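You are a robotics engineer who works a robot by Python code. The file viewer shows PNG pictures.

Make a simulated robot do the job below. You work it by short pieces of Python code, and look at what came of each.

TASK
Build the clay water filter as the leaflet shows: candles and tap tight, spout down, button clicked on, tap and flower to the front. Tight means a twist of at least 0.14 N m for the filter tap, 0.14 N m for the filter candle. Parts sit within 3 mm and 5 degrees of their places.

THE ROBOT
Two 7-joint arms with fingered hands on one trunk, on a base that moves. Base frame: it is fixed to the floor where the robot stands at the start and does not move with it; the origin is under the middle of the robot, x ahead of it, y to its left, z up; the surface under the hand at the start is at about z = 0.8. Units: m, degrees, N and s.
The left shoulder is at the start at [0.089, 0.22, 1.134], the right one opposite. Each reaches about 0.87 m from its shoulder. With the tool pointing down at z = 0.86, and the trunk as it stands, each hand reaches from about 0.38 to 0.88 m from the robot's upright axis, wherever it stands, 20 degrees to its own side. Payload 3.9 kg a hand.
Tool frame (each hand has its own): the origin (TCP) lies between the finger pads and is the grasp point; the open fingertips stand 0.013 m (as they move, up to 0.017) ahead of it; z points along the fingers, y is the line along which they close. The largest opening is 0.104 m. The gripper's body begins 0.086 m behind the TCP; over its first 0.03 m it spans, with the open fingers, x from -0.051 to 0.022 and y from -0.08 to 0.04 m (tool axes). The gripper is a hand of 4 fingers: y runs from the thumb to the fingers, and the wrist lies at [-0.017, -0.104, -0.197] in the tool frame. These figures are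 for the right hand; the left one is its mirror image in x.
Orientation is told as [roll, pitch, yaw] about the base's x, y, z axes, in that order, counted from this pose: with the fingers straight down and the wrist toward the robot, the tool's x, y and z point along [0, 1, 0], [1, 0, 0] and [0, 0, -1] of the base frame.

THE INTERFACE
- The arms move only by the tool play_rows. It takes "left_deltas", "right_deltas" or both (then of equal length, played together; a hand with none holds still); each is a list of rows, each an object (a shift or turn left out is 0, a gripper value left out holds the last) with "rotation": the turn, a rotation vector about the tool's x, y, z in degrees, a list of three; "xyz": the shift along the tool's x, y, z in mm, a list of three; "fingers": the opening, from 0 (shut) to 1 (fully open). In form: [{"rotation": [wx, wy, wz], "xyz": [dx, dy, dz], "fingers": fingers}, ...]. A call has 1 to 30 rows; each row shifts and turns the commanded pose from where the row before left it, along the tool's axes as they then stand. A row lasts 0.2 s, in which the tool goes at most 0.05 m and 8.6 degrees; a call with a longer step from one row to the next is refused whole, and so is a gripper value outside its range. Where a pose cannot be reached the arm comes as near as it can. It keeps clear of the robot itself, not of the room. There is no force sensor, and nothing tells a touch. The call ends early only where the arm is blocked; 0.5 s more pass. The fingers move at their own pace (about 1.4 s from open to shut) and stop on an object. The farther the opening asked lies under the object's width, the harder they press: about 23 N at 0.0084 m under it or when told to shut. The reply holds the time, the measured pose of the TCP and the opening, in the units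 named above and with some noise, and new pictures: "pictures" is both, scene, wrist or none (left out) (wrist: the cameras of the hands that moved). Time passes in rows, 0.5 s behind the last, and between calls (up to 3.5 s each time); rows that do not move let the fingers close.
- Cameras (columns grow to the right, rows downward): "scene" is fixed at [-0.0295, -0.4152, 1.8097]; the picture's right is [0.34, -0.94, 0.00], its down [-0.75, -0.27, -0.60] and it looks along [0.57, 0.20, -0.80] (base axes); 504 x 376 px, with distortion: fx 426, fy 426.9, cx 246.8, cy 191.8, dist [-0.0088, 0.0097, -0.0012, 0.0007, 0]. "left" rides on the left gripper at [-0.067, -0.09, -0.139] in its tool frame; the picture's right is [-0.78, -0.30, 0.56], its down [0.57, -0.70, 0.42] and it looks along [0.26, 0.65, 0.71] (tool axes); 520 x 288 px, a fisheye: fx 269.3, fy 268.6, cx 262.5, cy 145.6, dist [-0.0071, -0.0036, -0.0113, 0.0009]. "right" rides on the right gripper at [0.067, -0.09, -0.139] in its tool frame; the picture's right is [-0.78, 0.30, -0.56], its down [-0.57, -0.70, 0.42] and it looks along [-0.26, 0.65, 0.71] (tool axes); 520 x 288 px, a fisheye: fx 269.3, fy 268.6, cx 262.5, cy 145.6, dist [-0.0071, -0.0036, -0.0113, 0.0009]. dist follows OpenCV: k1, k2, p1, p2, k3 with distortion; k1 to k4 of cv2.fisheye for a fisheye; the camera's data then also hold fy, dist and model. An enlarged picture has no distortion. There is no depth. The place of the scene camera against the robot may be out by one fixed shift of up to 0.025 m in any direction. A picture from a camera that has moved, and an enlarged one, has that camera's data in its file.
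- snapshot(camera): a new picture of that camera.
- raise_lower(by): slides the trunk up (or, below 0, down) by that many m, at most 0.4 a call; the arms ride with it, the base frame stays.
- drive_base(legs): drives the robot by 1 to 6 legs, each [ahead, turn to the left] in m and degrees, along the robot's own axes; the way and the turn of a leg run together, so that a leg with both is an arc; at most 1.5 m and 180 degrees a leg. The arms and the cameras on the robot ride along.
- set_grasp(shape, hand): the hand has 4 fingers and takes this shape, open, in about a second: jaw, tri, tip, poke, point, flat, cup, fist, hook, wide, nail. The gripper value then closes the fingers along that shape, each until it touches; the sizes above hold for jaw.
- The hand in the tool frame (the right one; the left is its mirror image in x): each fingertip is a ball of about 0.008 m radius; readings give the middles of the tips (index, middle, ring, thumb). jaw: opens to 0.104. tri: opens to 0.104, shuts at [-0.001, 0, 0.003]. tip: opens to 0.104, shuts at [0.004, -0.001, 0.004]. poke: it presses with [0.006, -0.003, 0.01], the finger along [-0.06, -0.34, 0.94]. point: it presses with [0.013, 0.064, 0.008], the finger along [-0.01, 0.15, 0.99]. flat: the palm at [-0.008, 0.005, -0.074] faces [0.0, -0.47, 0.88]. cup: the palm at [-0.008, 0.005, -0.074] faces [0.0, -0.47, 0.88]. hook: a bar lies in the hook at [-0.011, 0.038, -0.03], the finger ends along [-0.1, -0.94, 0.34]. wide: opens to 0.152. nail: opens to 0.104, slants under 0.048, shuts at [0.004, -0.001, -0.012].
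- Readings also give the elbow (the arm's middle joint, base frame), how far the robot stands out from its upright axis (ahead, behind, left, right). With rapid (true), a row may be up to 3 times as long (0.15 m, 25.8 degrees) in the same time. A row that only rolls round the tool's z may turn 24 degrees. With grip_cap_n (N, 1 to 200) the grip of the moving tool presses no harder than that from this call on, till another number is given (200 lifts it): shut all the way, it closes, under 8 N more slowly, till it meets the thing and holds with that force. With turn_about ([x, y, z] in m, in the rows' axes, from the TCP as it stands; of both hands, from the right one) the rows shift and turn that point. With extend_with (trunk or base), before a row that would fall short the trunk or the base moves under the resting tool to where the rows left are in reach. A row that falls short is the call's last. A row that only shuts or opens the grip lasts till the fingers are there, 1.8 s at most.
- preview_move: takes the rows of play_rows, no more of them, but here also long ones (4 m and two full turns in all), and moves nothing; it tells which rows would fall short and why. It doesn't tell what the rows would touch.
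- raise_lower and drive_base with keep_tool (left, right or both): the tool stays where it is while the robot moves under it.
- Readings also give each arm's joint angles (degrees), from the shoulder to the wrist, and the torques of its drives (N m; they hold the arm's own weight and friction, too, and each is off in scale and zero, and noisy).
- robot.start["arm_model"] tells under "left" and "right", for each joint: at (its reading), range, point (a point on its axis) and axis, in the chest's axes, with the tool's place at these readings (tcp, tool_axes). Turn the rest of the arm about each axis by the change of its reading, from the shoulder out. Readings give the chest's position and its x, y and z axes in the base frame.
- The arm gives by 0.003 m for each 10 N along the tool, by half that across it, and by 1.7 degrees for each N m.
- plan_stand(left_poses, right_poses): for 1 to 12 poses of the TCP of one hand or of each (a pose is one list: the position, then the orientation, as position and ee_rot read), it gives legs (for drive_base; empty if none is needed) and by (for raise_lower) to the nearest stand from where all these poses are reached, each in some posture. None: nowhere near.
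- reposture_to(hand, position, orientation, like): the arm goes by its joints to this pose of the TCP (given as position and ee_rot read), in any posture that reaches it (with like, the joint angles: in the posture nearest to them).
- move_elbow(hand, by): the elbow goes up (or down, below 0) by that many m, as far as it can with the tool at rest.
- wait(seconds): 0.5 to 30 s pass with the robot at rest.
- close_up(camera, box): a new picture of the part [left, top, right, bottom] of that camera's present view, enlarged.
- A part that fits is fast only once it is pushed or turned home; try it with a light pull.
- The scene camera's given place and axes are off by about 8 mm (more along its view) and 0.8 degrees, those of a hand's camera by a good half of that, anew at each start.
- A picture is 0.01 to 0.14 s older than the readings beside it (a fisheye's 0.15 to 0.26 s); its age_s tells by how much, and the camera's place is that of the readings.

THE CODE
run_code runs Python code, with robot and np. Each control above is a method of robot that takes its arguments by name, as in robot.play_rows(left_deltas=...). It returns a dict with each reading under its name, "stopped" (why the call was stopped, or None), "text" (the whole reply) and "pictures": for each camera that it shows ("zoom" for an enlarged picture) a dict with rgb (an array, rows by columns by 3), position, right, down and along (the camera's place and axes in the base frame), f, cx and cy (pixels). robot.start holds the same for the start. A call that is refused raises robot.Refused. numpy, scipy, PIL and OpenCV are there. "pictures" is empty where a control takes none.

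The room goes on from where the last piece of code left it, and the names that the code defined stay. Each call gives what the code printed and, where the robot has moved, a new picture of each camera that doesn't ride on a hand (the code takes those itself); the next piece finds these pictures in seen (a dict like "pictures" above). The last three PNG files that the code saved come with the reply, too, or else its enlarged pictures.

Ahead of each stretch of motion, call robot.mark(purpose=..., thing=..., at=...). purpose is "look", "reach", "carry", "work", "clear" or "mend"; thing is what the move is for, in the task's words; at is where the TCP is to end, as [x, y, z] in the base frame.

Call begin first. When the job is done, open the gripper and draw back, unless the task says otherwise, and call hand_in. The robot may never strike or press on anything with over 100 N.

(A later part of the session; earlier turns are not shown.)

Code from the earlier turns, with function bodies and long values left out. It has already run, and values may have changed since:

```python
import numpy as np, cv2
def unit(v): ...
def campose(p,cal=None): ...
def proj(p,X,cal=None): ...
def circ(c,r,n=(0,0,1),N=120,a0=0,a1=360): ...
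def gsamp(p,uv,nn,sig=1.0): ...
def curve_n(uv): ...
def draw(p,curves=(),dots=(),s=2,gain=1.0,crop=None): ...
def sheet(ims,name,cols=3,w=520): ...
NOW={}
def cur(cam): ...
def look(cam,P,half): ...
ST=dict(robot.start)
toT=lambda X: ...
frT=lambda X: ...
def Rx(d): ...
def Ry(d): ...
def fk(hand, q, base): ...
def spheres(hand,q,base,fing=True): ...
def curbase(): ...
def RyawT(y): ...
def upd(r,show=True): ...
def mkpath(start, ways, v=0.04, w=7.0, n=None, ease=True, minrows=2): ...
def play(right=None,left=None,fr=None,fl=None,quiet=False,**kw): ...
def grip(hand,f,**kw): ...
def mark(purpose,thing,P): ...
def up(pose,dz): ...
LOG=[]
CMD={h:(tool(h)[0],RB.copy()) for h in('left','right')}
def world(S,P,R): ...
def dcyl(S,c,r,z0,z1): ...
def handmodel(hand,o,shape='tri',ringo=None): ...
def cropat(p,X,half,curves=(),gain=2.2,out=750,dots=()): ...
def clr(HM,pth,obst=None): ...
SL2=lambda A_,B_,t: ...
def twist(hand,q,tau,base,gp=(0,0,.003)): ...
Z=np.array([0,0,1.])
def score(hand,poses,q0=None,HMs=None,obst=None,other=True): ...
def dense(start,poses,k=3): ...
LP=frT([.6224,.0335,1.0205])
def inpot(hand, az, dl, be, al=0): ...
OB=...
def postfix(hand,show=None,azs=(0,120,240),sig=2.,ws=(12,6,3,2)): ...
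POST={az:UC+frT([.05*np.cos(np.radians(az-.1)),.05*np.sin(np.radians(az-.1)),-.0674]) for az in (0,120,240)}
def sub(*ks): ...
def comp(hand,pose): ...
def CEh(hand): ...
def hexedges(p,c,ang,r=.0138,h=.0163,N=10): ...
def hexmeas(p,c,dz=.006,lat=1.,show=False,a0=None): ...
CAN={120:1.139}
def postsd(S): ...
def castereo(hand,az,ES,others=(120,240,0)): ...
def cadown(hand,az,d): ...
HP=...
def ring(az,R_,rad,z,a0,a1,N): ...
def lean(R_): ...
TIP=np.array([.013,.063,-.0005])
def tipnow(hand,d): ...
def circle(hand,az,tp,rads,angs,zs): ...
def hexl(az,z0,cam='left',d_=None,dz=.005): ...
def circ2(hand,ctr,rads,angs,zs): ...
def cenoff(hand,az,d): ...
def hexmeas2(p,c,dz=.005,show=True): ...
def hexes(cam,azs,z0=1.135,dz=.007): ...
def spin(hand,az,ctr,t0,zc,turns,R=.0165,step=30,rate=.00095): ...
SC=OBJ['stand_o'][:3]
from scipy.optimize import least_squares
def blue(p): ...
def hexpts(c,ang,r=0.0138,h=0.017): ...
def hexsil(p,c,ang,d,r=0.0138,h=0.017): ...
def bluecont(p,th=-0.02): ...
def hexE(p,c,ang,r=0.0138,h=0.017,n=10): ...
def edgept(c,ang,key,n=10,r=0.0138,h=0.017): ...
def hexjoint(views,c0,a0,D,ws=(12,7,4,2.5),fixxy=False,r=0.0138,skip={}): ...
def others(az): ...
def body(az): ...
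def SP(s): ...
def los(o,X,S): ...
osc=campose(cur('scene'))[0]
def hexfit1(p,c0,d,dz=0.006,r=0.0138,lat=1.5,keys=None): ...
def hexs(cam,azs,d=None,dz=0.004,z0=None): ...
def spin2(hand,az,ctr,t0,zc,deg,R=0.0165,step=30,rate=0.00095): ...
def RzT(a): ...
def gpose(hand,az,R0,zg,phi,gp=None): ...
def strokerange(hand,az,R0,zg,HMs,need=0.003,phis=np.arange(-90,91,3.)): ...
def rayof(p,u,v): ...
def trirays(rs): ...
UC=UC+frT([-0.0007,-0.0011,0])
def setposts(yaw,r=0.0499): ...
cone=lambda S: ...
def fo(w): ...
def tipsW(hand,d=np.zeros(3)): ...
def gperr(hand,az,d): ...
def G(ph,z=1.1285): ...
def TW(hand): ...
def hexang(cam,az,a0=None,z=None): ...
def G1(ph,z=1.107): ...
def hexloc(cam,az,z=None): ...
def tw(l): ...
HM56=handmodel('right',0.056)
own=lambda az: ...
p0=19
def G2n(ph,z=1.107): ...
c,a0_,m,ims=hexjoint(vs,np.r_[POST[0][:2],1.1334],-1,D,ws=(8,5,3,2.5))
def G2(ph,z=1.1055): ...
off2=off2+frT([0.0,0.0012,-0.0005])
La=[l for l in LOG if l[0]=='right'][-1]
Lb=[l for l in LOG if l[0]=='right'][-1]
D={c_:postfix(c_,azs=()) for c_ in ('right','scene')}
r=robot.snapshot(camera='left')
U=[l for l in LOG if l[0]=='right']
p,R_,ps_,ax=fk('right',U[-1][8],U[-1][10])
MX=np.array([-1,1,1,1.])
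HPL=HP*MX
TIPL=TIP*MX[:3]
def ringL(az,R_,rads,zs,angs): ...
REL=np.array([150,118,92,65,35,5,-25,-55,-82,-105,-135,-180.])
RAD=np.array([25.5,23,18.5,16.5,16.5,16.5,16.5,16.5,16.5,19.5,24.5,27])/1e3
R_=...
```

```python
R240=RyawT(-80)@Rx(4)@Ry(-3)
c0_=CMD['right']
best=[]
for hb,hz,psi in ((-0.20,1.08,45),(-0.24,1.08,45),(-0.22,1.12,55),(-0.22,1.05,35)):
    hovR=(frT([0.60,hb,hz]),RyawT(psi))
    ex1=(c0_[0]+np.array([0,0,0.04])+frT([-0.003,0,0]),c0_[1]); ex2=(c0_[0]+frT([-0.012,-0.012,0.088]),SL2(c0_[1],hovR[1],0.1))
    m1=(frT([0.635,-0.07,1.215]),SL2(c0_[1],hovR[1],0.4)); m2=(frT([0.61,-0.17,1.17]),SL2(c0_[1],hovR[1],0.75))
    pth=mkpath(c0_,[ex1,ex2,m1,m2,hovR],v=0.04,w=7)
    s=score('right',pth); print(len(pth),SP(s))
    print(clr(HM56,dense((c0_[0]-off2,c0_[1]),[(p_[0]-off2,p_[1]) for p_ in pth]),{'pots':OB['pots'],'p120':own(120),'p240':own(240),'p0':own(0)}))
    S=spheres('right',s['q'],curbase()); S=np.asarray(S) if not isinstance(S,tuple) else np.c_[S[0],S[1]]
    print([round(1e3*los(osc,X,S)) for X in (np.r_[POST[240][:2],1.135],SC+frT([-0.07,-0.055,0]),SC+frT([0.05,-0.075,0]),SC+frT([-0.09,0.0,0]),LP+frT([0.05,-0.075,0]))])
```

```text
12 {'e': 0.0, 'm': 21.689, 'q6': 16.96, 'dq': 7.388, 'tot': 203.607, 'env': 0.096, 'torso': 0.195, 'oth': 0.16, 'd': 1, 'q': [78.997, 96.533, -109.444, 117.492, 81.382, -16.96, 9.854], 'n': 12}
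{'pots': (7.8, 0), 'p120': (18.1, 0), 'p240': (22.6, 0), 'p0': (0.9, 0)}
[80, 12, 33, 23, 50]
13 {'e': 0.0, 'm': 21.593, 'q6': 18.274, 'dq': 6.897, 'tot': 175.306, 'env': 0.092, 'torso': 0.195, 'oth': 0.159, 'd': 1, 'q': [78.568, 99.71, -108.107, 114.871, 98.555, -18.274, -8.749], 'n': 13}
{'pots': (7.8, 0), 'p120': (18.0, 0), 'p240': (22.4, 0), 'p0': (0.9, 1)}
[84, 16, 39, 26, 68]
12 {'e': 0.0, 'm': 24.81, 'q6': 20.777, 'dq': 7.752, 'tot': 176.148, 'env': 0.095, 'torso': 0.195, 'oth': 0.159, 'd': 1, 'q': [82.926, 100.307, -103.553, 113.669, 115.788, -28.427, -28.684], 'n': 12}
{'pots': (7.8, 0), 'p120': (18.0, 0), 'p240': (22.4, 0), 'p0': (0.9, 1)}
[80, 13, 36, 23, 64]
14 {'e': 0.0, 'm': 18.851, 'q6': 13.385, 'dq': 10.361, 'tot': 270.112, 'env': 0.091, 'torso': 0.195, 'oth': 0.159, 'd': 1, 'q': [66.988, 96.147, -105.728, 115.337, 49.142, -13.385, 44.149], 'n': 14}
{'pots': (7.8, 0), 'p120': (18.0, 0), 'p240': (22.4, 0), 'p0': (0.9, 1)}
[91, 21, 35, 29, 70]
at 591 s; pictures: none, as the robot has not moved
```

```python
hovR=(frT([0.60,-0.22,1.10]),RyawT(55))
ex1=(c0_[0]+np.array([0,0,0.04])+frT([-0.003,0,0]),c0_[1]); ex2=(c0_[0]+frT([-0.012,-0.012,0.088]),SL2(c0_[1],hovR[1],0.1))
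m1=(frT([0.635,-0.07,1.215]),SL2(c0_[1],hovR[1],0.4)); m2=(frT([0.61,-0.17,1.17]),SL2(c0_[1],hovR[1],0.75))
pr_=mkpath(c0_,[ex1,ex2,m1,m2,hovR],v=0.035,w=7)
e=comp('left',ringL(240,R240,0.031,1.152,[-80+170])[0])
mid=(frT([0.575,0.17,1.222]),SL2(CMD['left'][1],R240,0.55))
pl_=[CMD['left']]*5+mkpath(CMD['left'],[mid,up(e,0.03),e],v=0.03)
N=max(len(pr_),len(pl_)); pr_+=[pr_[-1]]*(N-len(pr_)); pl_+=[pl_[-1]]*(N-len(pl_))
def dSS(A,B): return (np.linalg.norm(A[:,None,:3]-B[None,:,:3],axis=2)-A[:,None,3]-B[None,:,3]).min()
print(N,[round(1e3*dSS(world(HM56,*a),world(HPL,*b))) for a,b in zip(pr_,pl_)],clr(HPL,dense(CMD['left'],pl_),sub('pots','posts')))
mark('reach','filter candle (right front), hex head',e[0])
r=robot.set_grasp(shape='point',hand='left'); upd(r,False)
play(right=pr_,left=pl_)
NOW.clear(); print(ST['left_fingertips'],ST['left_shape'])
pS=look('scene',np.r_[UC[:2],1.0],0.2); draw(pS,s=2,gain=1.8).save('v.png')
```

```text
14 [111, 106, 106, 114, 138, 161, 171, 171, 172, 166, 159, 166, 179, 185] {'pots': (26.2, 41), 'posts': (11.0, 41)}
right t 596.5 T [ 0.5979 -0.2239  1.1031] err(mm,T) [-2.1 -3.9  3.1] rot(T) [-0.26 -0.35 -0.09] open 0.0565 
   q [86.3, 98.6, -109.9, 112.8, 116.5, -25.2, -30.2] tau [10.16, 3.98, 7.65, -1.86, -0.5, 0.5, 0.2] elbow [ 0.28 -0.44  1.49] chest 1.3981
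left t 596.5 T [0.5953 0.0893 1.1528] err(mm,T) [-0.3  0.6 -1.4] rot(T) [-0.01  0.36 -0.09] open 0.0961 
   q [90.3, 31.6, -85.1, 71.2, 124.2, -57.7, -46.5] tau [22.59, 7.15, 8.52, -0.77, -0.12, 0.32, 0.07] elbow [0.3  0.35 1.43] chest 1.3981
[[-0.0125, 0.0628, 0.0], [0.0112, -0.0072, -0.0554], [0.0308, -0.0104, -0.0607], [-0.0193, 0.0305, -0.0267]] point
at 597 s; pictures: scene, v.png
```

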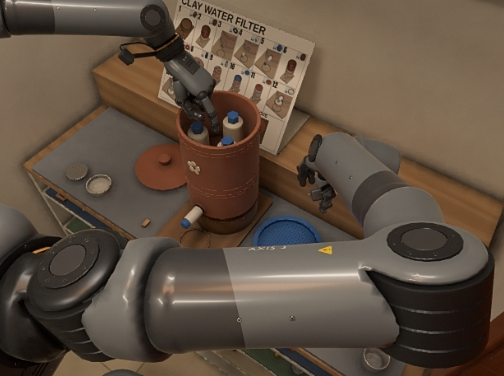

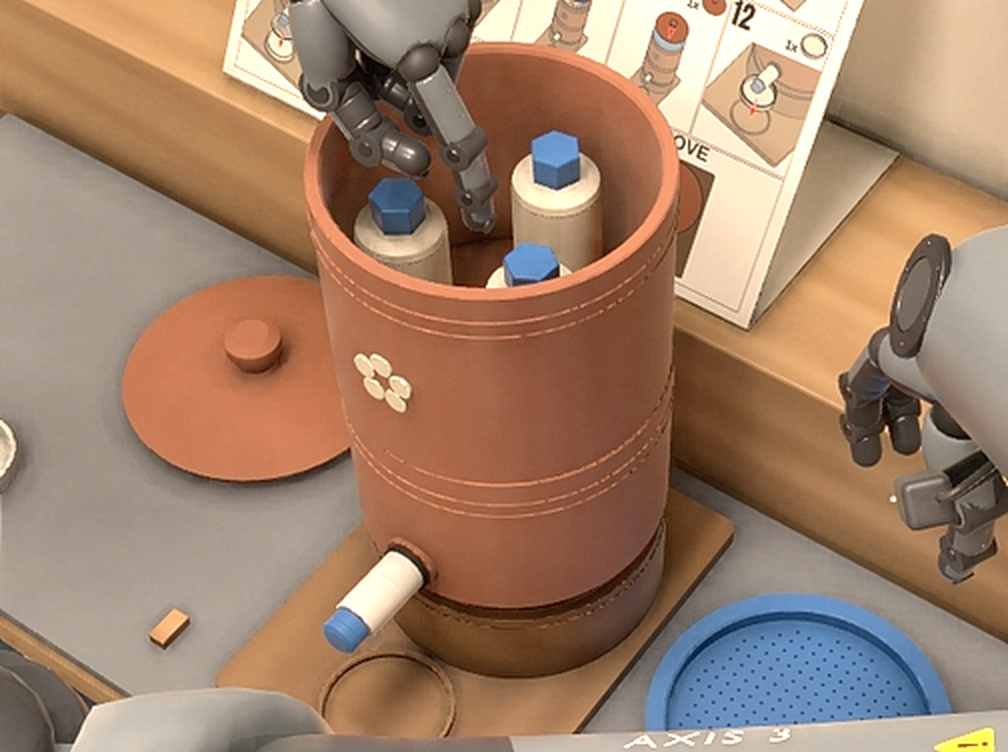

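```python
D={c_:postfix(c_,azs=()) for c_ in ('scene','left')}; dS=D['scene']
o,ims=hexs('scene',(0,120,240),dS,dz=0.002)
tp=tipnow('left',D['left']); print('tip-post',toT(tp-POST[240]).round(4),tp[2])
for cam in ('scene','left'):
    p=look(cam,tp,0.05); v=campose(p)[0]-tp
    ims.append(cropat(p,tp+D[cam],0.045,[circ(tp+D[cam],0.007,unit(v),N=40)]))
ims.append(draw(cur('right'),s=2,gain=1.6))
sheet(ims,'v.png',cols=3,w=460)
```

```text
pot seen shifted by (T mm) [ 0.1 -0.  -0.6] [(175, 0.08)]
pot seen shifted by (T mm) [-0.1 -0.4 -1.2] [(152, 0.07)]
scene hex 0 z 1.1333 ang 39.3 side -0.0
scene hex 120 z 1.1336 ang 3.5 side -0.2
scene hex 240 z 1.1387 ang 55.9 side 0.0
tip-post [0.0002 0.0318 0.0577] 1.1508581117936043
at 597 s; pictures: v.png
```

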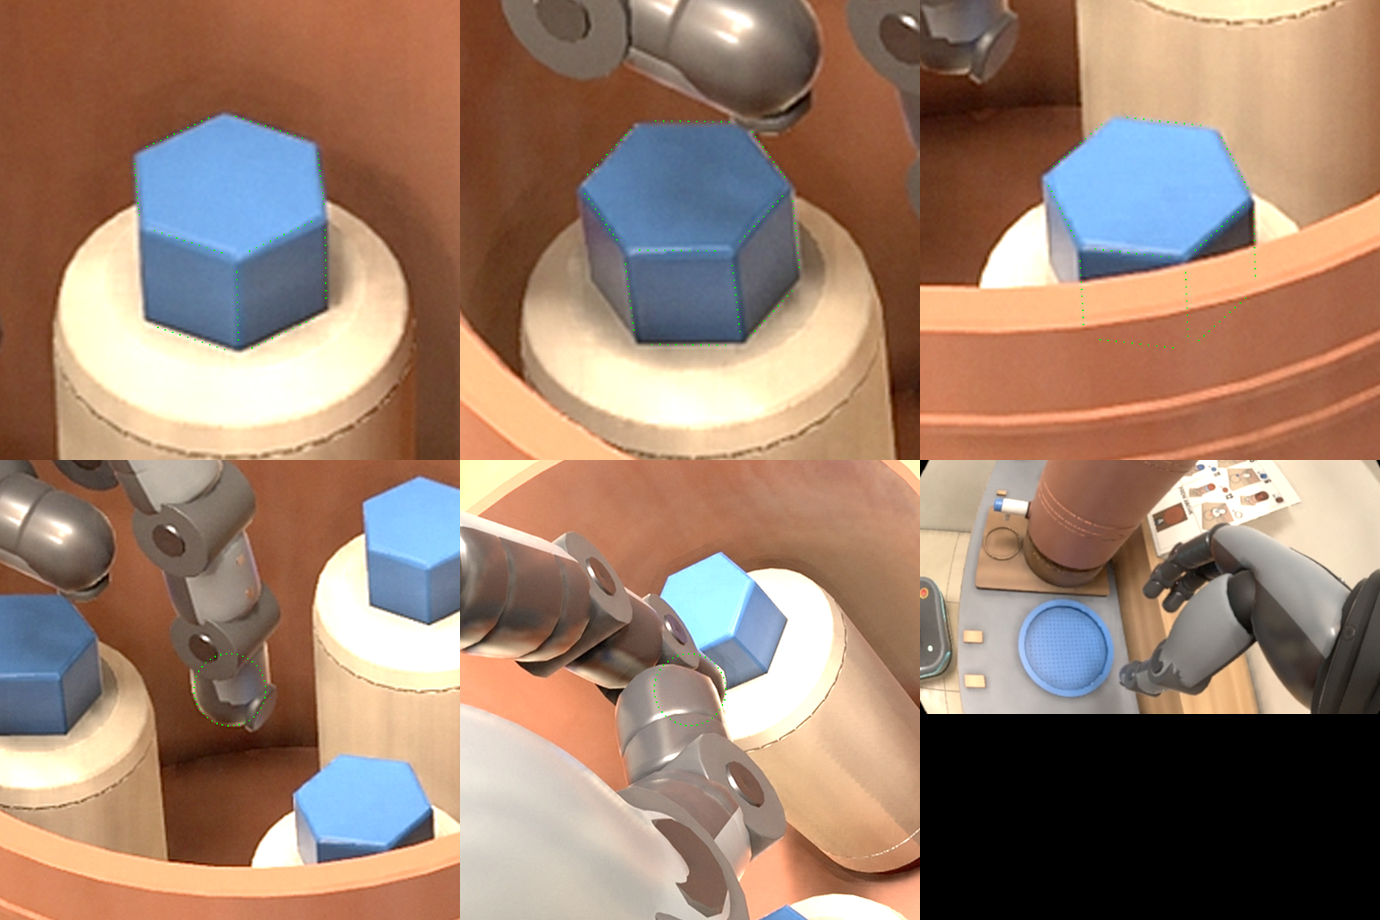

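```python
ctrL=cenoff('left',240,D['left']); print(toT(ctrL), toT(CMD['left'][0]))
PSI=-80
RELp=np.array([150,120,95,68,38,8,-22,-52,-78,-102,-135,-180.]); RADp=np.array([29.5,25.5,19.5,16.5,16.5,16.5,16.5,16.5,17.5,22,28.5,31])/1e3
def passL(zc,first=False):
    zs=zc-0.005-np.linspace(0,0.001,len(RELp))
    ty=ST['left_fingertips'][0][1]-0.063
    c_=ctrL-np.r_[(CMD['left'][1][:,1]*max(0,ty))[:2],0]
    ps_=circ2('left',c_,RADp,PSI+RELp,zs)
    if first: ps_=circ2('left',ctrL,[0.031,0.031],[PSI+170,PSI+168],[1.145,1.137])+ps_
    play(left=ps_,quiet=True)
    print(ST['left_fingertips'][0],ST['left_joint torques'])
mark('work','filter candle (right front): spin it down its thread',ctrL+np.array([0,0,1.133]))
H240=[o[240]]
passL(1.1387,True)
o,ims=hexs('scene',(240,),None,dz=0.002,z0=1.138); H240.append(o[240])
p=look('scene',np.r_[UC[:2],1.15],0.11)
sheet(ims+[draw(p,s=2,gain=1.8)],'v.png',cols=2,w=500)
```

```text
[0.5954 0.0569 0.0034] [0.5956 0.0887 1.1542]
[-0.0125, 0.0628, 0.0] [21.81, 7.47, 8.58, -0.91, -0.16, 0.46, 0.04]
pot seen shifted by (T mm) [-1.6 -1.  -0.4] [(162, 0.07)]
scene hex 240 z 1.1381 ang 43.1 side 0.9
at 600 s; pictures: scene, v.png
```

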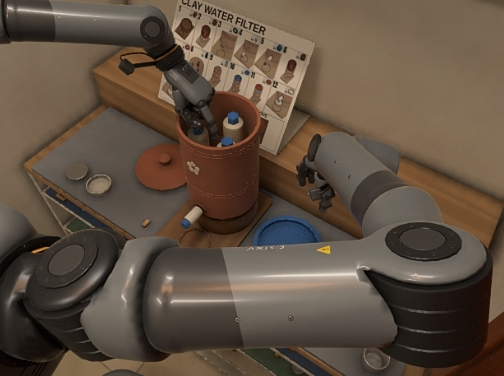

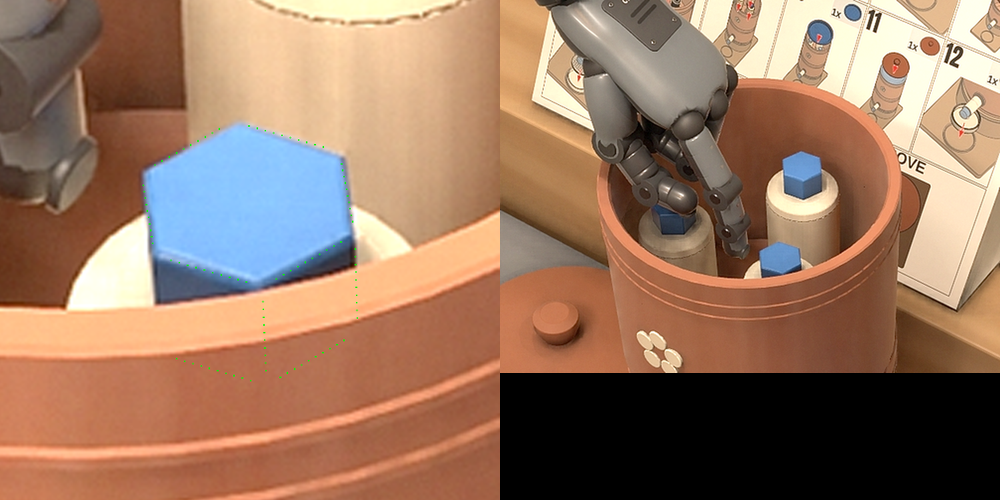

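```python
def stackpose(show=True):
    global UC
    NOW.clear()
    D={c_:postfix(c_,azs=()) for c_ in ('scene',)}
    d_=D['scene']; vs=[]; out={}
    for az in (0,120,240):
        c0=np.r_[POST[az][:2],CAN[az]]; p=look('scene',c0-[0,0,.008],0.03)
        z,a,s,im=hexfit1(p,c0,d_,0.002,lat=3); out[az]=(z,a,s); vs.append(im); print(az,'z %.4f ang %.1f side %.1f'%(z,a,s))
    return d_,out,vs
CAN[240]=1.138
d_,out,vs=stackpose()
dl_=postfix('left',azs=())
cs,a_,im,_=hexloc('left',240)
sheet(vs+[im],'v.png',cols=4,w=350)
```

```text
pot seen shifted by (T mm) [-1.6 -1.  -0.4] [(161, 0.07)]
0 z 1.1328 ang 38.0 side -0.8
120 z 1.1345 ang 3.6 side -0.2
240 z 1.1381 ang 42.5 side 0.9
pot seen shifted by (T mm) [-1.1 -1.3 -1.4] [(140, 0.11)]
pot seen shifted by (T mm) [-1.1 -1.3 -1.4] [(140, 0.1)]
left hex 240 ang 42.6 offset [-0.7  0.2  0. ] res 0.87
at 600 s; pictures: v.png
```

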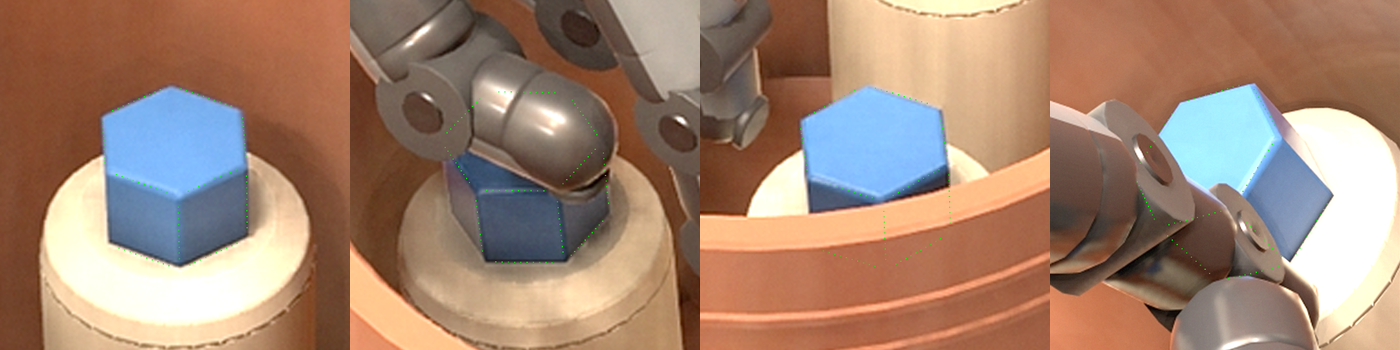

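```python
UC=UC+frT([-0.0014,-0.001,0]); setposts(-3.3)
dl_=postfix('left',azs=()); ctrL=cenoff('left',240,dl_); print(toT(ctrL))
RADp=np.array([29.5,26,21,18.3,18,18,18,18,18.8,23,28.5,31])/1e3
def measL(zg):
    NOW.clear(); d_=postfix('scene',azs=()); r=[]
    for az,z0 in ((240,zg),(0,1.1333)):
        c0=np.r_[POST[az][:2],z0]; p=look('scene',c0-[0,0,.008],0.03)
        z,a,s,im=hexfit1(p,c0,d_,0.0018,lat=3); print(az,'z %.4f ang %.1f side %.1f'%(z,a,s)); r.append((z,a,im))
    return r[0]
passL(1.1380)
z,a,im=measL(1.1373); H240.append((z,a)); im.save('v.png')
```

```text
pot seen shifted by (T mm) [ 0.3 -0.3 -1.4] [(141, 0.11)]
[0.5936 0.0575 0.0031]
[-0.0127, 0.0614, 0.0001] [21.96, 7.06, 7.88, -0.5, -0.17, 0.36, -0.01]
pot seen shifted by (T mm) [-0.3 -0.1 -0.4] [(162, 0.07)]
240 z 1.1381 ang 39.6 side 0.4
0 z 1.1333 ang 38.3 side -0.0
at 603 s; pictures: scene, v.png
```

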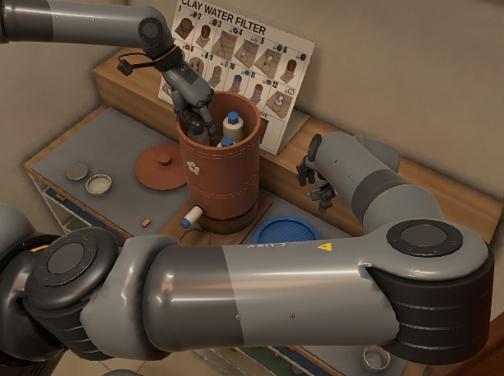

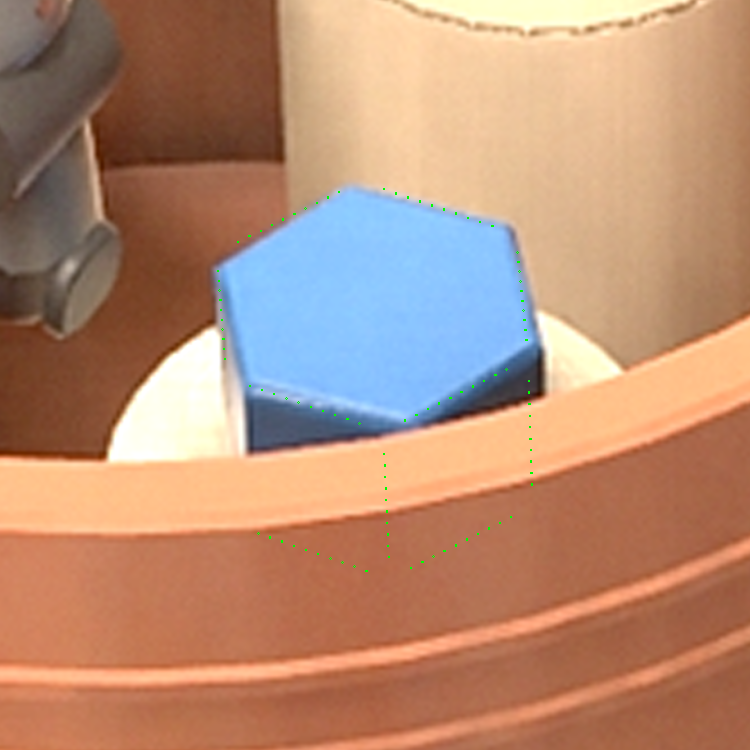

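```python
def hextop(p,c0,d,dz=0.002,r=0.0137):
    o=campose(p)[0]; side=unit(np.cross(Z,c0-o))
    cc=lambda x:c0+d+[0,0,x[0]/1e3]+side*x[2]/1e3
    def sc(x):
        U=[proj(p,edgept(cc(x),x[1],('t',i),n=6,r=r)) for i in range(6)]
        return np.minimum(gsamp(p,np.vstack(U),np.vstack([curve_n(u) for u in U]),sig=1.5),3).mean()
    x=np.array(max([(z,a,s) for z in np.arange(-dz*1e3,dz*1e3+.01,0.5) for a in np.arange(0,60,3.) for s in (-1.5,-.75,0,.75,1.5)],key=sc))
    for w in (4,3,2):
        ob=[]
        for i in range(6):
            uv=proj(p,edgept(cc(x),x[1],('t',i),r=r)); nn=curve_n(uv); s=np.arange(-w,w+.01,0.25)
            g=np.array([gsamp(p,uv+t*nn,nn) for t in s]); j=g.argmax(0); ok=(j>0)&(j<len(s)-1)&(g.max(0)>0.5)
            if ok.sum()>=3: ob.append((('t',i),uv+s[j][:,None]*nn,nn,ok))
        f=lambda y: np.concatenate([(((proj(p,edgept(cc(y),y[1],key,r=r))-q)*nn).sum(1))[ok] for key,q,nn,ok in ob])
        x=least_squares(f,x,loss='soft_l1',f_scale=1.0).x
    return c0[2]+x[0]/1e3,x[1]%60,x[2],cropat(p,cc(x)-[0,0,.004],0.025,[np.vstack([edgept(cc(x),x[1],('t',i),r=r) for i in range(6)])])
def measL(zg,others_=(0,)):
    NOW.clear(); d_=postfix('scene',azs=()); r=[]
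    for az,z0 in [(240,zg)]+[(k,1.1333) for k in others_]:
        c0=np.r_[POST[az][:2],z0]; p=look('scene',c0-[0,0,.008],0.03)
        z,a,s,im=hextop(p,c0,d_); print(az,'z %.4f ang %.1f side %.1f'%(z,a,s)); r.append((z,a,im))
    return r[0]
z,a,im=measL(1.1375); H240[-1]=(z,a)
cs,a_,im2,_=hexloc('left',240,z)
sheet([im,im2],'v.png',cols=2,w=450)
```

```text
pot seen shifted by (T mm) [-0.3 -0.1 -0.4] [(161, 0.07)]
240 z 1.1382 ang 47.9 side 0.1
0 z 1.1331 ang 38.6 side 0.0
pot seen shifted by (T mm) [-0.1 -1.1  0.5] [(144, 0.09)]
left hex 240 ang 49.0 offset [-1.3  0.6  0. ] res 0.82
at 603 s; pictures: v.png
```

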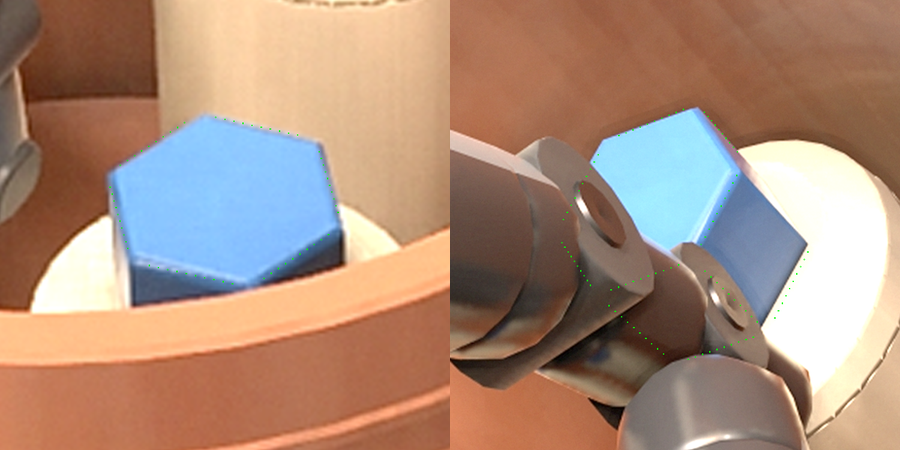

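```python
RADp=np.array([29.5,26,20.5,17.6,17.2,17.2,17.2,17.2,18.2,23,28.5,31])/1e3
ps_=circ2('left',ctrL,RADp,PSI+RELp,np.full(12,1.1322))
IM=[]
for seg in ((0,4),(4,6),(6,8)):
    play(left=ps_[seg[0]:seg[1]],quiet=True)
    tp=tipnow('left',dl_); e_=toT(tp-POST[240]); print('tip r %.4f az %.0f z %.4f'%(np.hypot(*e_[:2]),np.degrees(np.arctan2(e_[1],e_[0])),tp[2]),ST['left_fingertips'][0],ST['left_joint torques'])
    NOW.clear(); X=np.r_[POST[240][:2],1.135]
    for cam in ('scene','left'): IM.append(cropat(look(cam,X,0.04),X,0.035))
    postfix('scene',azs=())
sheet(IM[0::2]+IM[1::2],'v.png',cols=3,w=460)
```

```text
tip r 0.0179 az -9 z 1.1329 [-0.0125, 0.0632, -0.001] [21.81, 5.99, 7.75, -0.57, 0.25, -0.01, 0.07]
pot seen shifted by (T mm) [-0.1  0.  -0.6] [(165, 0.07)]
tip r 0.0194 az -73 z 1.1339 [-0.0131, 0.0652, -0.0003] [20.14, 7.53, 7.19, -1.51, -0.35, -0.15, -0.05]
pot seen shifted by (T mm) [-0.1  0.1 -0.7] [(166, 0.07)]
tip r 0.0191 az -131 z 1.1338 [-0.0124, 0.0634, 0.0003] [20.06, 8.73, 7.09, -2.36, -0.76, -0.17, -0.11]
pot seen shifted by (T mm) [-0.1  0.2 -0.7] [(166, 0.06)]
at 607 s; pictures: scene, v.png
```

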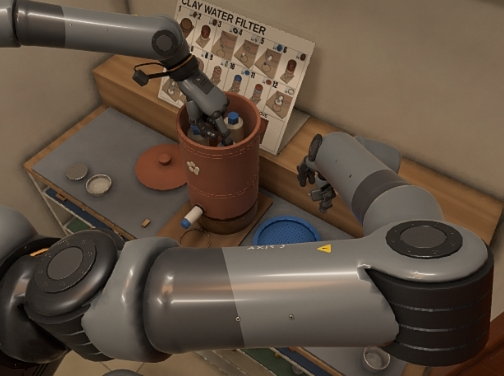

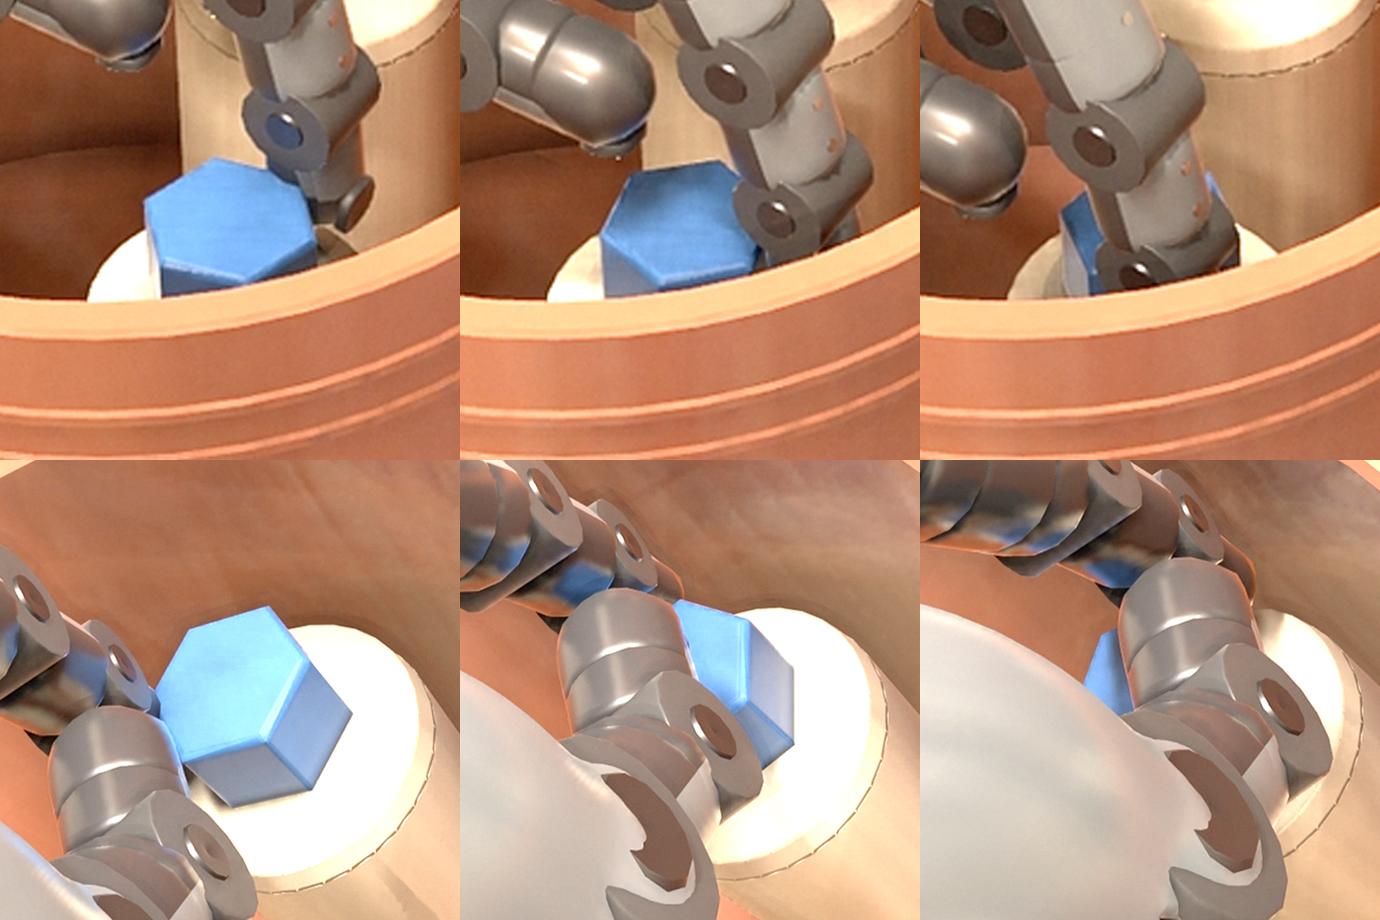

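```python
play(left=ps_[8:],quiet=True)
z,a,im=measL(1.1375); H240.append((z,a))
cs,a_,im2,_=hexloc('left',240,z)
print(H240)
sheet([im,im2],'v.png',cols=2,w=450)
```

```text
pot seen shifted by (T mm) [-0.3 -0.  -0.4] [(165, 0.08)]
240 z 1.1378 ang 35.0 side -0.2
0 z 1.1330 ang 38.3 side 0.0
pot seen shifted by (T mm) [ 0.2 -2.   0.5] [(141, 0.07)]
left hex 240 ang 34.2 offset [-0.3  0.3  0. ] res 0.58
[(np.float64(1.1387283365031593), np.float64(55.88420007912373)), (np.float64(1.1380894276742834), np.float64(43.096023413612215)), (np.float64(1.1382058760346214), np.float64(47.942748536176005)), (np.float64(1.1378036955100757), np.float64(35.046006093866254))]
at 609 s; pictures: scene, v.png
```

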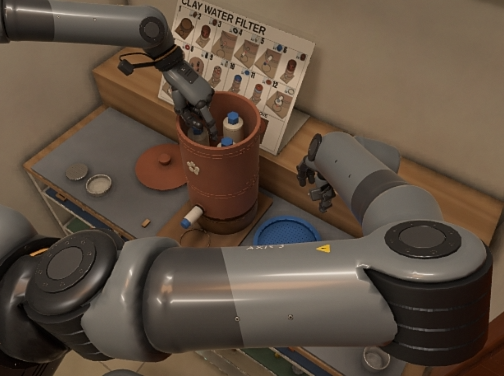

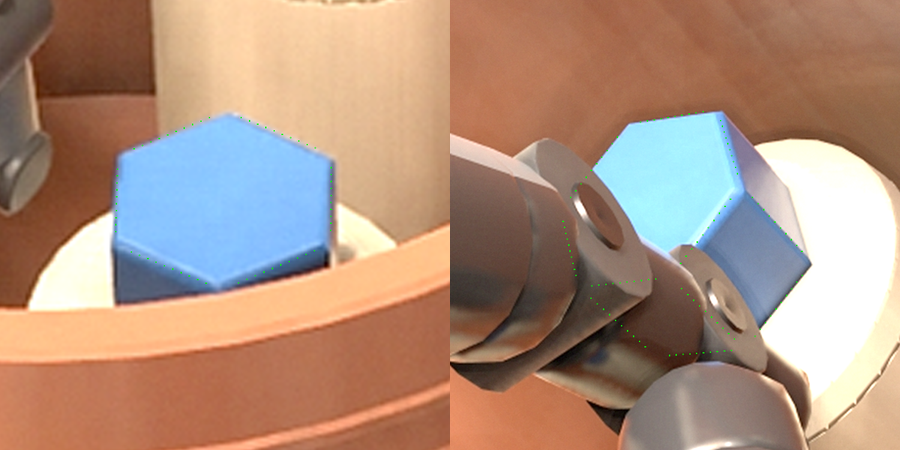

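```python
RELp=np.array([150,120,95,68,40,12,-16,-44,-72,-98,-135,-180.]); RADp=np.array([29.5,25,18.5,16.8,16.8,16.8,16.8,16.8,16.8,19.5,28,31])/1e3
ps_=circ2('left',ctrL,RADp,PSI+RELp,np.full(12,1.1312))
IM=[]; IM2=[]
for seg in ((0,4),(4,5),(5,6),(6,7),(7,8),(8,9)):
    play(left=ps_[seg[0]:seg[1]],quiet=True,settle=1)
    tp=tipnow('left',dl_); e_=toT(tp-POST[240]); print('tip r %.4f az %.0f z %.4f'%(np.hypot(*e_[:2]),np.degrees(np.arctan2(e_[1],e_[0])),tp[2]),ST['left_fingertips'][0],ST['left_joint torques'])
    NOW.clear(); X=np.r_[POST[240][:2],1.135]
    IM.append(cropat(look('scene',X,0.03),X,0.028)); IM2.append(cropat(look('left',X,0.03),X,0.028))
play(left=ps_[9:],quiet=True)
z,a,im=measL(1.137); H240.append((z,a))
sheet(IM[:3]+IM2[:3]+IM[3:]+IM2[3:],'v.png',cols=3,w=400)
```

```text
tip r 0.0179 az -3 z 1.1307 [-0.0128, 0.0623, 0.0008] [21.44, 3.52, 8.23, 0.98, 0.48, 0.01, 0.07]
tip r 0.0173 az -36 z 1.1310 [-0.013, 0.065, -0.0014] [21.52, 6.1, 8.26, 0.51, 0.27, -0.13, 0.07]
tip r 0.0172 az -71 z 1.1321 [-0.0127, 0.0652, -0.0013] [21.38, 6.86, 7.3, -0.65, -0.12, -0.51, -0.12]
tip r 0.0185 az -95 z 1.1327 [-0.0133, 0.0637, -0.0004] [20.58, 8.03, 7.81, -1.18, -0.34, -0.49, -0.12]
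tip r 0.0206 az -125 z 1.1336 [-0.0133, 0.0637, -0.0004] [20.27, 8.07, 7.26, -2.72, -0.62, -0.16, -0.07]
tip r 0.0192 az -152 z 1.1334 [-0.0129, 0.0614, -0.0003] [20.68, 7.86, 8.16, -2.25, -0.65, 0.16, -0.06]
pot seen shifted by (T mm) [-0.4 -0.  -0.4] [(161, 0.07)]
240 z 1.1368 ang 38.0 side -0.1
0 z 1.1330 ang 37.9 side -0.0
at 616 s; pictures: scene, v.png
```

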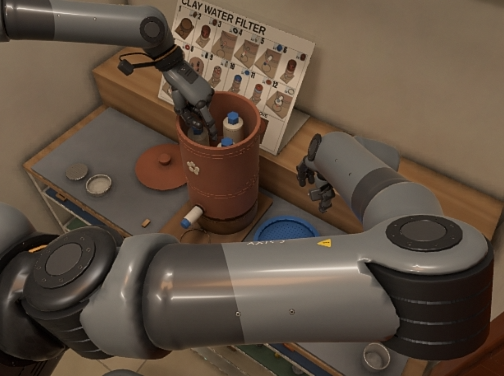

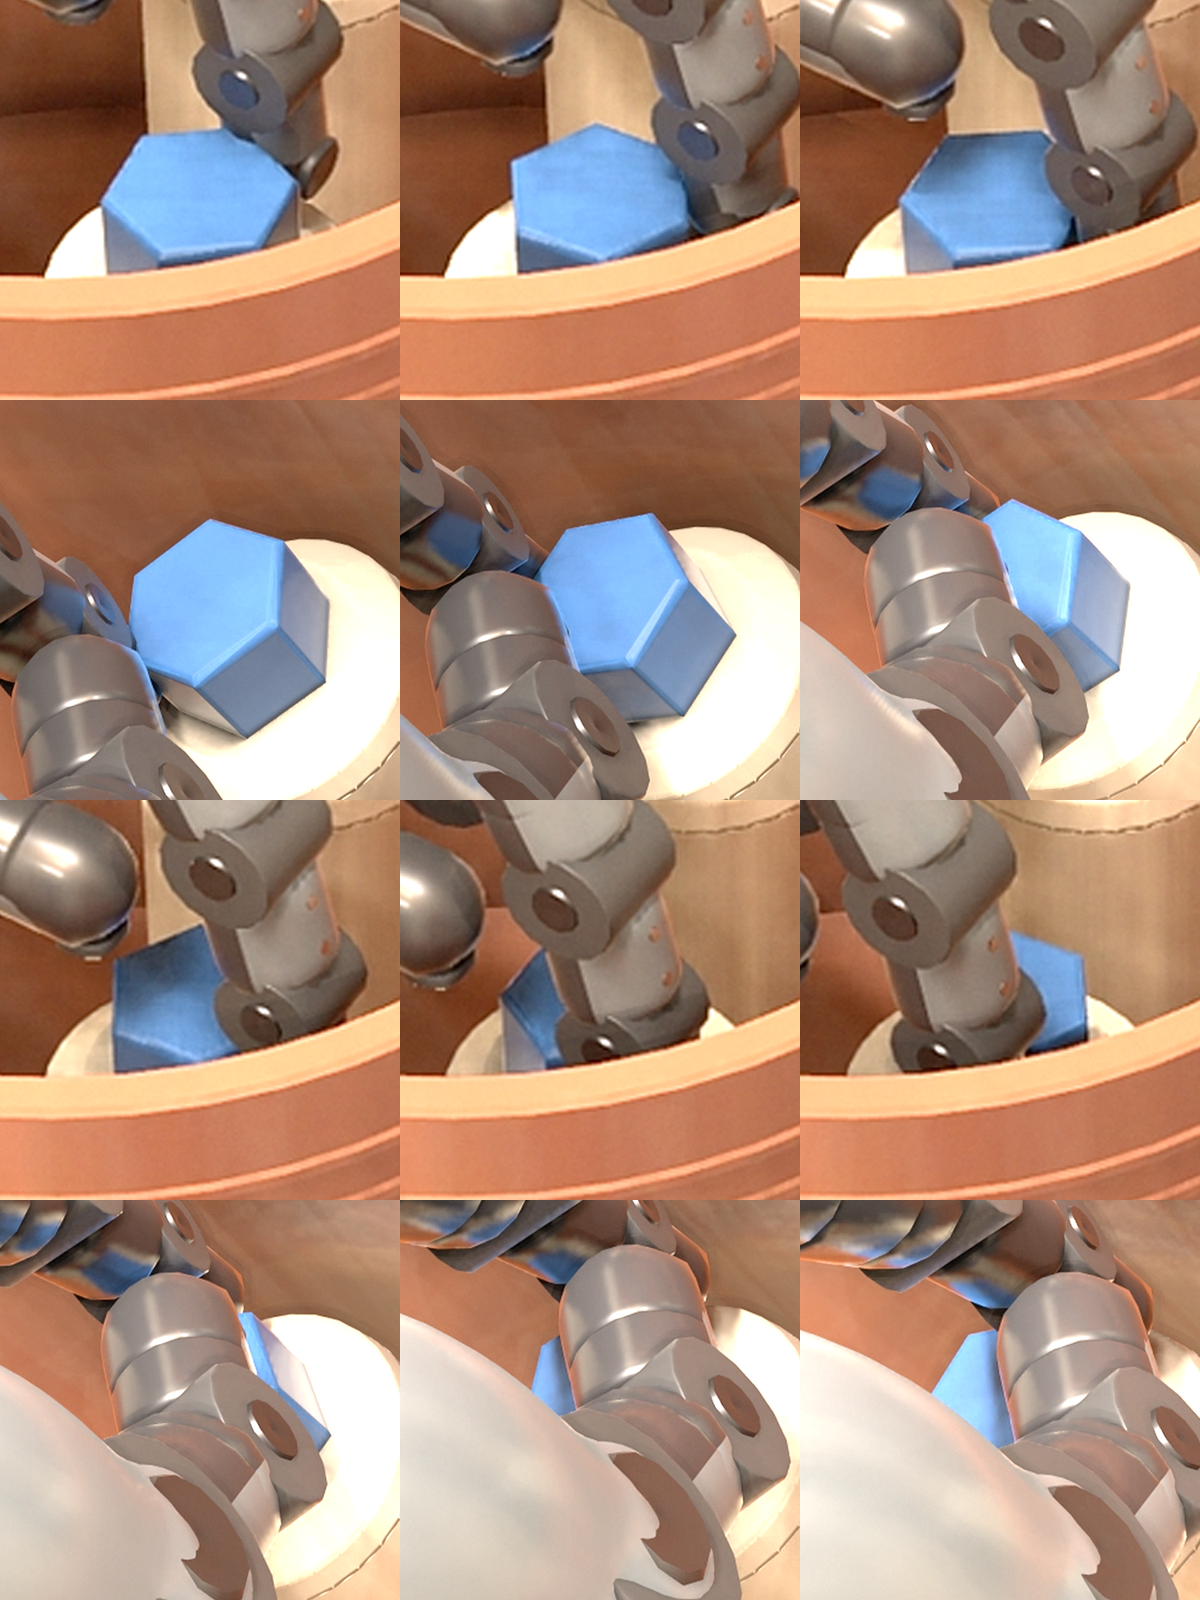

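```python
IM=[]
for k in range(2):
    zc=H240[-1][0]
    if zc<1.1353: break
    ps_=circ2('left',ctrL,RADp,PSI+RELp,zc-0.0066-np.linspace(0,0.0006,12))
    play(left=ps_,quiet=True); print(ST['left_fingertips'][0],ST['left_joint torques'])
    z,a,im=measL(zc-0.001); H240.append((z,a)); IM.append(im)
sheet(IM,'v.png',cols=2,w=400)
```

```text
[-0.0132, 0.0631, -0.0008] [21.32, 6.68, 8.34, -1.15, -0.1, 0.37, 0.08]
pot seen shifted by (T mm) [-0.4 -0.  -0.4] [(161, 0.07)]
240 z 1.1363 ang 58.1 side -0.2
0 z 1.1330 ang 38.3 side -0.0
[-0.0132, 0.0631, -0.0008] [22.18, 6.93, 8.21, -0.79, -0.21, 0.36, 0.02]
pot seen shifted by (T mm) [-0.4 -0.  -0.4] [(160, 0.07)]
240 z 1.1357 ang 38.4 side -0.1
0 z 1.1330 ang 38.2 side -0.0
at 623 s; pictures: scene, v.png
```

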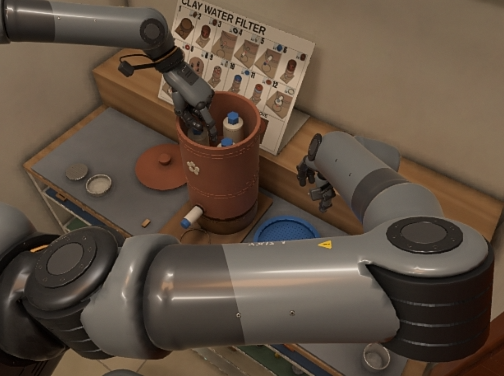

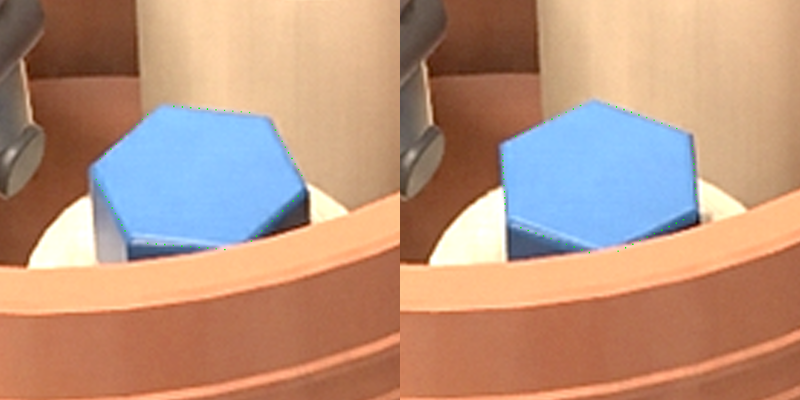

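```python
RELs=np.array([150,120,98,78,59,40,21,2,-17,-36,-55,-74,-92,-112,-142,-180.]); RADs=np.array([29.5,25,19,16.9,16.7,16.7,16.7,16.7,16.7,16.7,16.7,16.8,18.5,23,28.5,31])/1e3
IM=[]
for k in range(2):
    zc=H240[-1][0]
    if zc<1.13475: break
    ps_=circ2('left',ctrL,RADs,PSI+RELs,zc-0.0066-np.linspace(0,0.0006,16))
    play(left=ps_,quiet=True); print(ST['left_fingertips'][0],ST['left_joint torques'])
    z,a,im=measL(zc-0.001); H240.append((z,a)); IM.append(im)
sheet(IM,'v.png',cols=2,w=400)
```

```text
[-0.0136, 0.0621, 0.0006] [21.59, 6.02, 8.96, -0.96, -0.19, 0.21, -0.04]
pot seen shifted by (T mm) [-0.4 -0.  -0.4] [(164, 0.07)]
240 z 1.1352 ang 36.7 side 0.0
0 z 1.1330 ang 38.1 side -0.0
[-0.0136, 0.0621, 0.0006] [22.27, 6.69, 8.56, -0.97, -0.23, 0.36, 0.11]
pot seen shifted by (T mm) [-0.4 -0.1 -0.4] [(159, 0.07)]
240 z 1.1348 ang 51.6 side -0.1
0 z 1.1330 ang 38.0 side -0.0
at 632 s; pictures: scene, v.png
```

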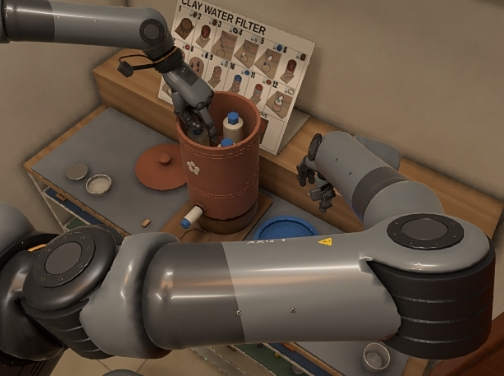

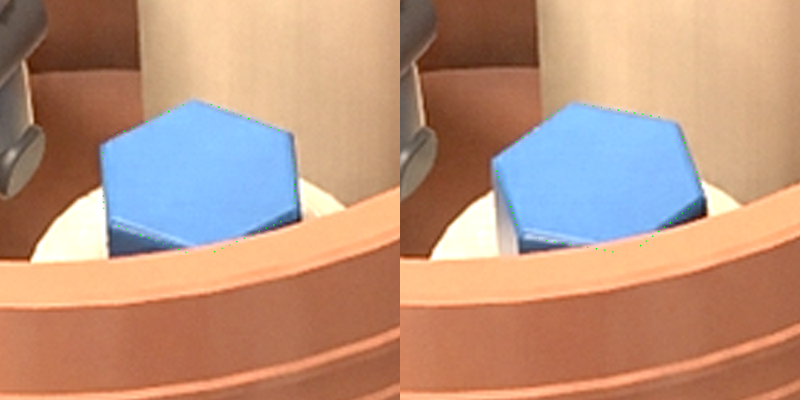

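```python
cs,a_,im2,_=hexloc('left',240,H240[-1][0])
zc=H240[-1][0]
ps_=circ2('left',ctrL,RADp,PSI+RELp,zc-0.0066-np.linspace(0,0.0005,12))
play(left=ps_,quiet=True); print(ST['left_fingertips'][0],ST['left_joint torques'])
z,a,im=measL(zc-0.0007); H240.append((z,a))
cs,a_,im3,_=hexloc('left',240,z)
sheet([im,im2,im3],'v.png',cols=3,w=400)
```

```text
pot seen shifted by (T mm) [-0.2 -1.1 -0.4] [(137, 0.08)]
left hex 240 ang 50.5 offset [-0.4  0.1  0. ] res 0.76
[-0.0126, 0.0634, -0.0002] [22.25, 6.51, 8.56, -0.54, -0.18, 0.39, -0.06]
pot seen shifted by (T mm) [-0.6 -0.4 -0.4] [(158, 0.07)]
240 z 1.1339 ang 39.0 side 0.0
0 z 1.1330 ang 39.6 side -0.2
pot seen shifted by (T mm) [ 1.  -0.4  0. ] [(137, 0.1)]
left hex 240 ang 49.7 offset [-1.4 -0.5  0. ] res 0.65
at 635 s; pictures: scene, v.png
```

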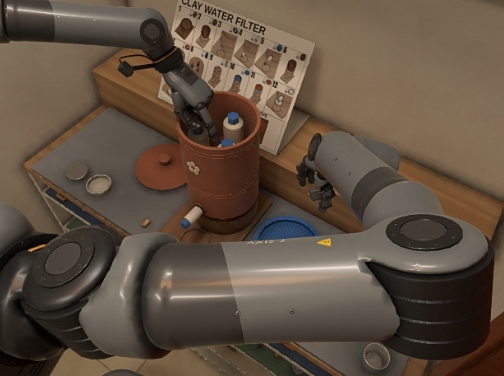

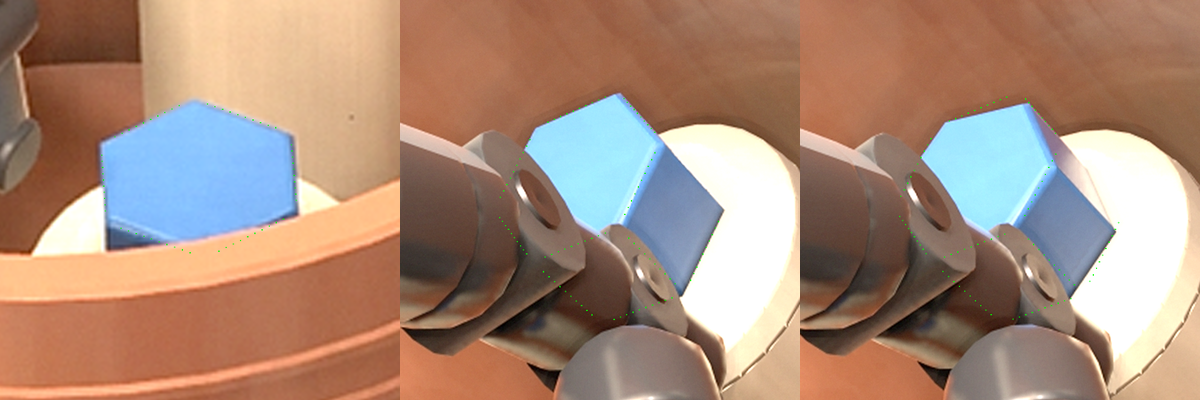

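```python
UC=UC+frT([-0.0005,-0.0003,0]); setposts(-3.4); CAN[240]=1.1339
HMcL=[handmodel('left',0.046),handmodel('left',0.056)]
for be in (19,22,25):
    print(be,[(al,tuple(map(float,strokerange('left',240,inpot('left',240,0,be,al),1.107,HMcL,phis=np.arange(-20,41,1.))[0]))) for al in (0,3,6,8)])
for be,al,pa,pb in ((20,6,24,-2),(22,3,21,-4)):
    R3g=inpot('left',240,0,be,al)
    hov=gpose('left',240,R3g,1.196,pa-10); P0,R0=CMD['left']
    w1=(P0+np.array([0,0,0.03]),R0); w2=(0.5*(w1[0]+hov[0])+np.array([0,0,0.015]),SL2(R0,hov[1],0.45))
    pth=mkpath(CMD['left'],[w1,w2,hov],v=0.035,w=7)
    dn=[gpose('left',240,R3g,z,pa) for z in (1.17,1.14,1.107)]+[gpose('left',240,R3g,1.107,f) for f in np.linspace(pa,pb,5)]
    print(len(pth),clr(HPL,dense(CMD['left'],pth),sub('pots','posts')),clr(handmodel('left',0.104),[hov],sub('pots','posts')))
    print(SP(score('left',pth)));print(SP(score('left',pth+dn)))
    print(clr(handmodel('left',0.056),dense(hov,dn),{'pots':OB['pots'],'oth':others(240)}))
```

```text
19 [(0, (19.0, -6.0, 13.0)), (3, (23.0, -5.0, 18.0)), (6, (26.0, -4.0, 22.0)), (8, (28.0, -4.0, 24.0))]
22 [(0, (22.0, -7.0, 15.0)), (3, (25.0, -5.0, 20.0)), (6, (27.0, -4.0, 23.0)), (8, (17.0, 7.0, 24.0))]
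25 [(0, (24.0, -7.0, 17.0)), (3, (19.0, 3.0, 22.0)), (6, (14.0, 8.0, 22.0)), (8, (8.0, 13.0, 21.0))]
13 {'pots': (7.9, 0), 'posts': (5.7, 0)} {'pots': (25.8, 0)}
{'e': 0.0, 'm': 40.114, 'q6': 26.556, 'dq': 11.996, 'tot': 235.466, 'env': 0.242, 'torso': 0.131, 'oth': 0.193, 'd': 1, 'q': [109.476, 31.818, -106.886, 92.966, 98.539, -26.556, 58.673], 'n': 13}
{'e': 0.0, 'm': 27.389, 'q6': 14.469, 'dq': 30.903, 'tot': 557.493, 'env': 0.203, 'torso': 0.122, 'oth': 0.166, 'd': 1, 'q': [93.217, 25.187, -98.549, 79.18, 108.917, -30.625, 22.655], 'n': 21}
{'pots': (2.5, 7), 'oth': (4.8, 9)}
12 {'pots': (8.1, 0), 'posts': (5.7, 0)} {'pots': (26.8, 0)}
{'e': 0.0, 'm': 37.805, 'q6': 20.66, 'dq': 13.513, 'tot': 243.559, 'env': 0.242, 'torso': 0.132, 'oth': 0.196, 'd': 1, 'q': [110.167, 32.821, -109.195, 94.457, 98.877, -20.66, 57.244], 'n': 12}
{'e': 0.0, 'm': 4.126, 'q6': 6.882, 'dq': 42.473, 'tot': 585.7, 'env': 0.203, 'torso': 0.11, 'oth': 0.171, 'd': 1, 'q': [113.809, 13.12, -142.874, 77.622, 53.658, 23.587, 105.702], 'n': 20}
{'pots': (2.9, 6), 'oth': (5.0, 23)}
at 635 s; pictures: none, as the robot has not moved
```

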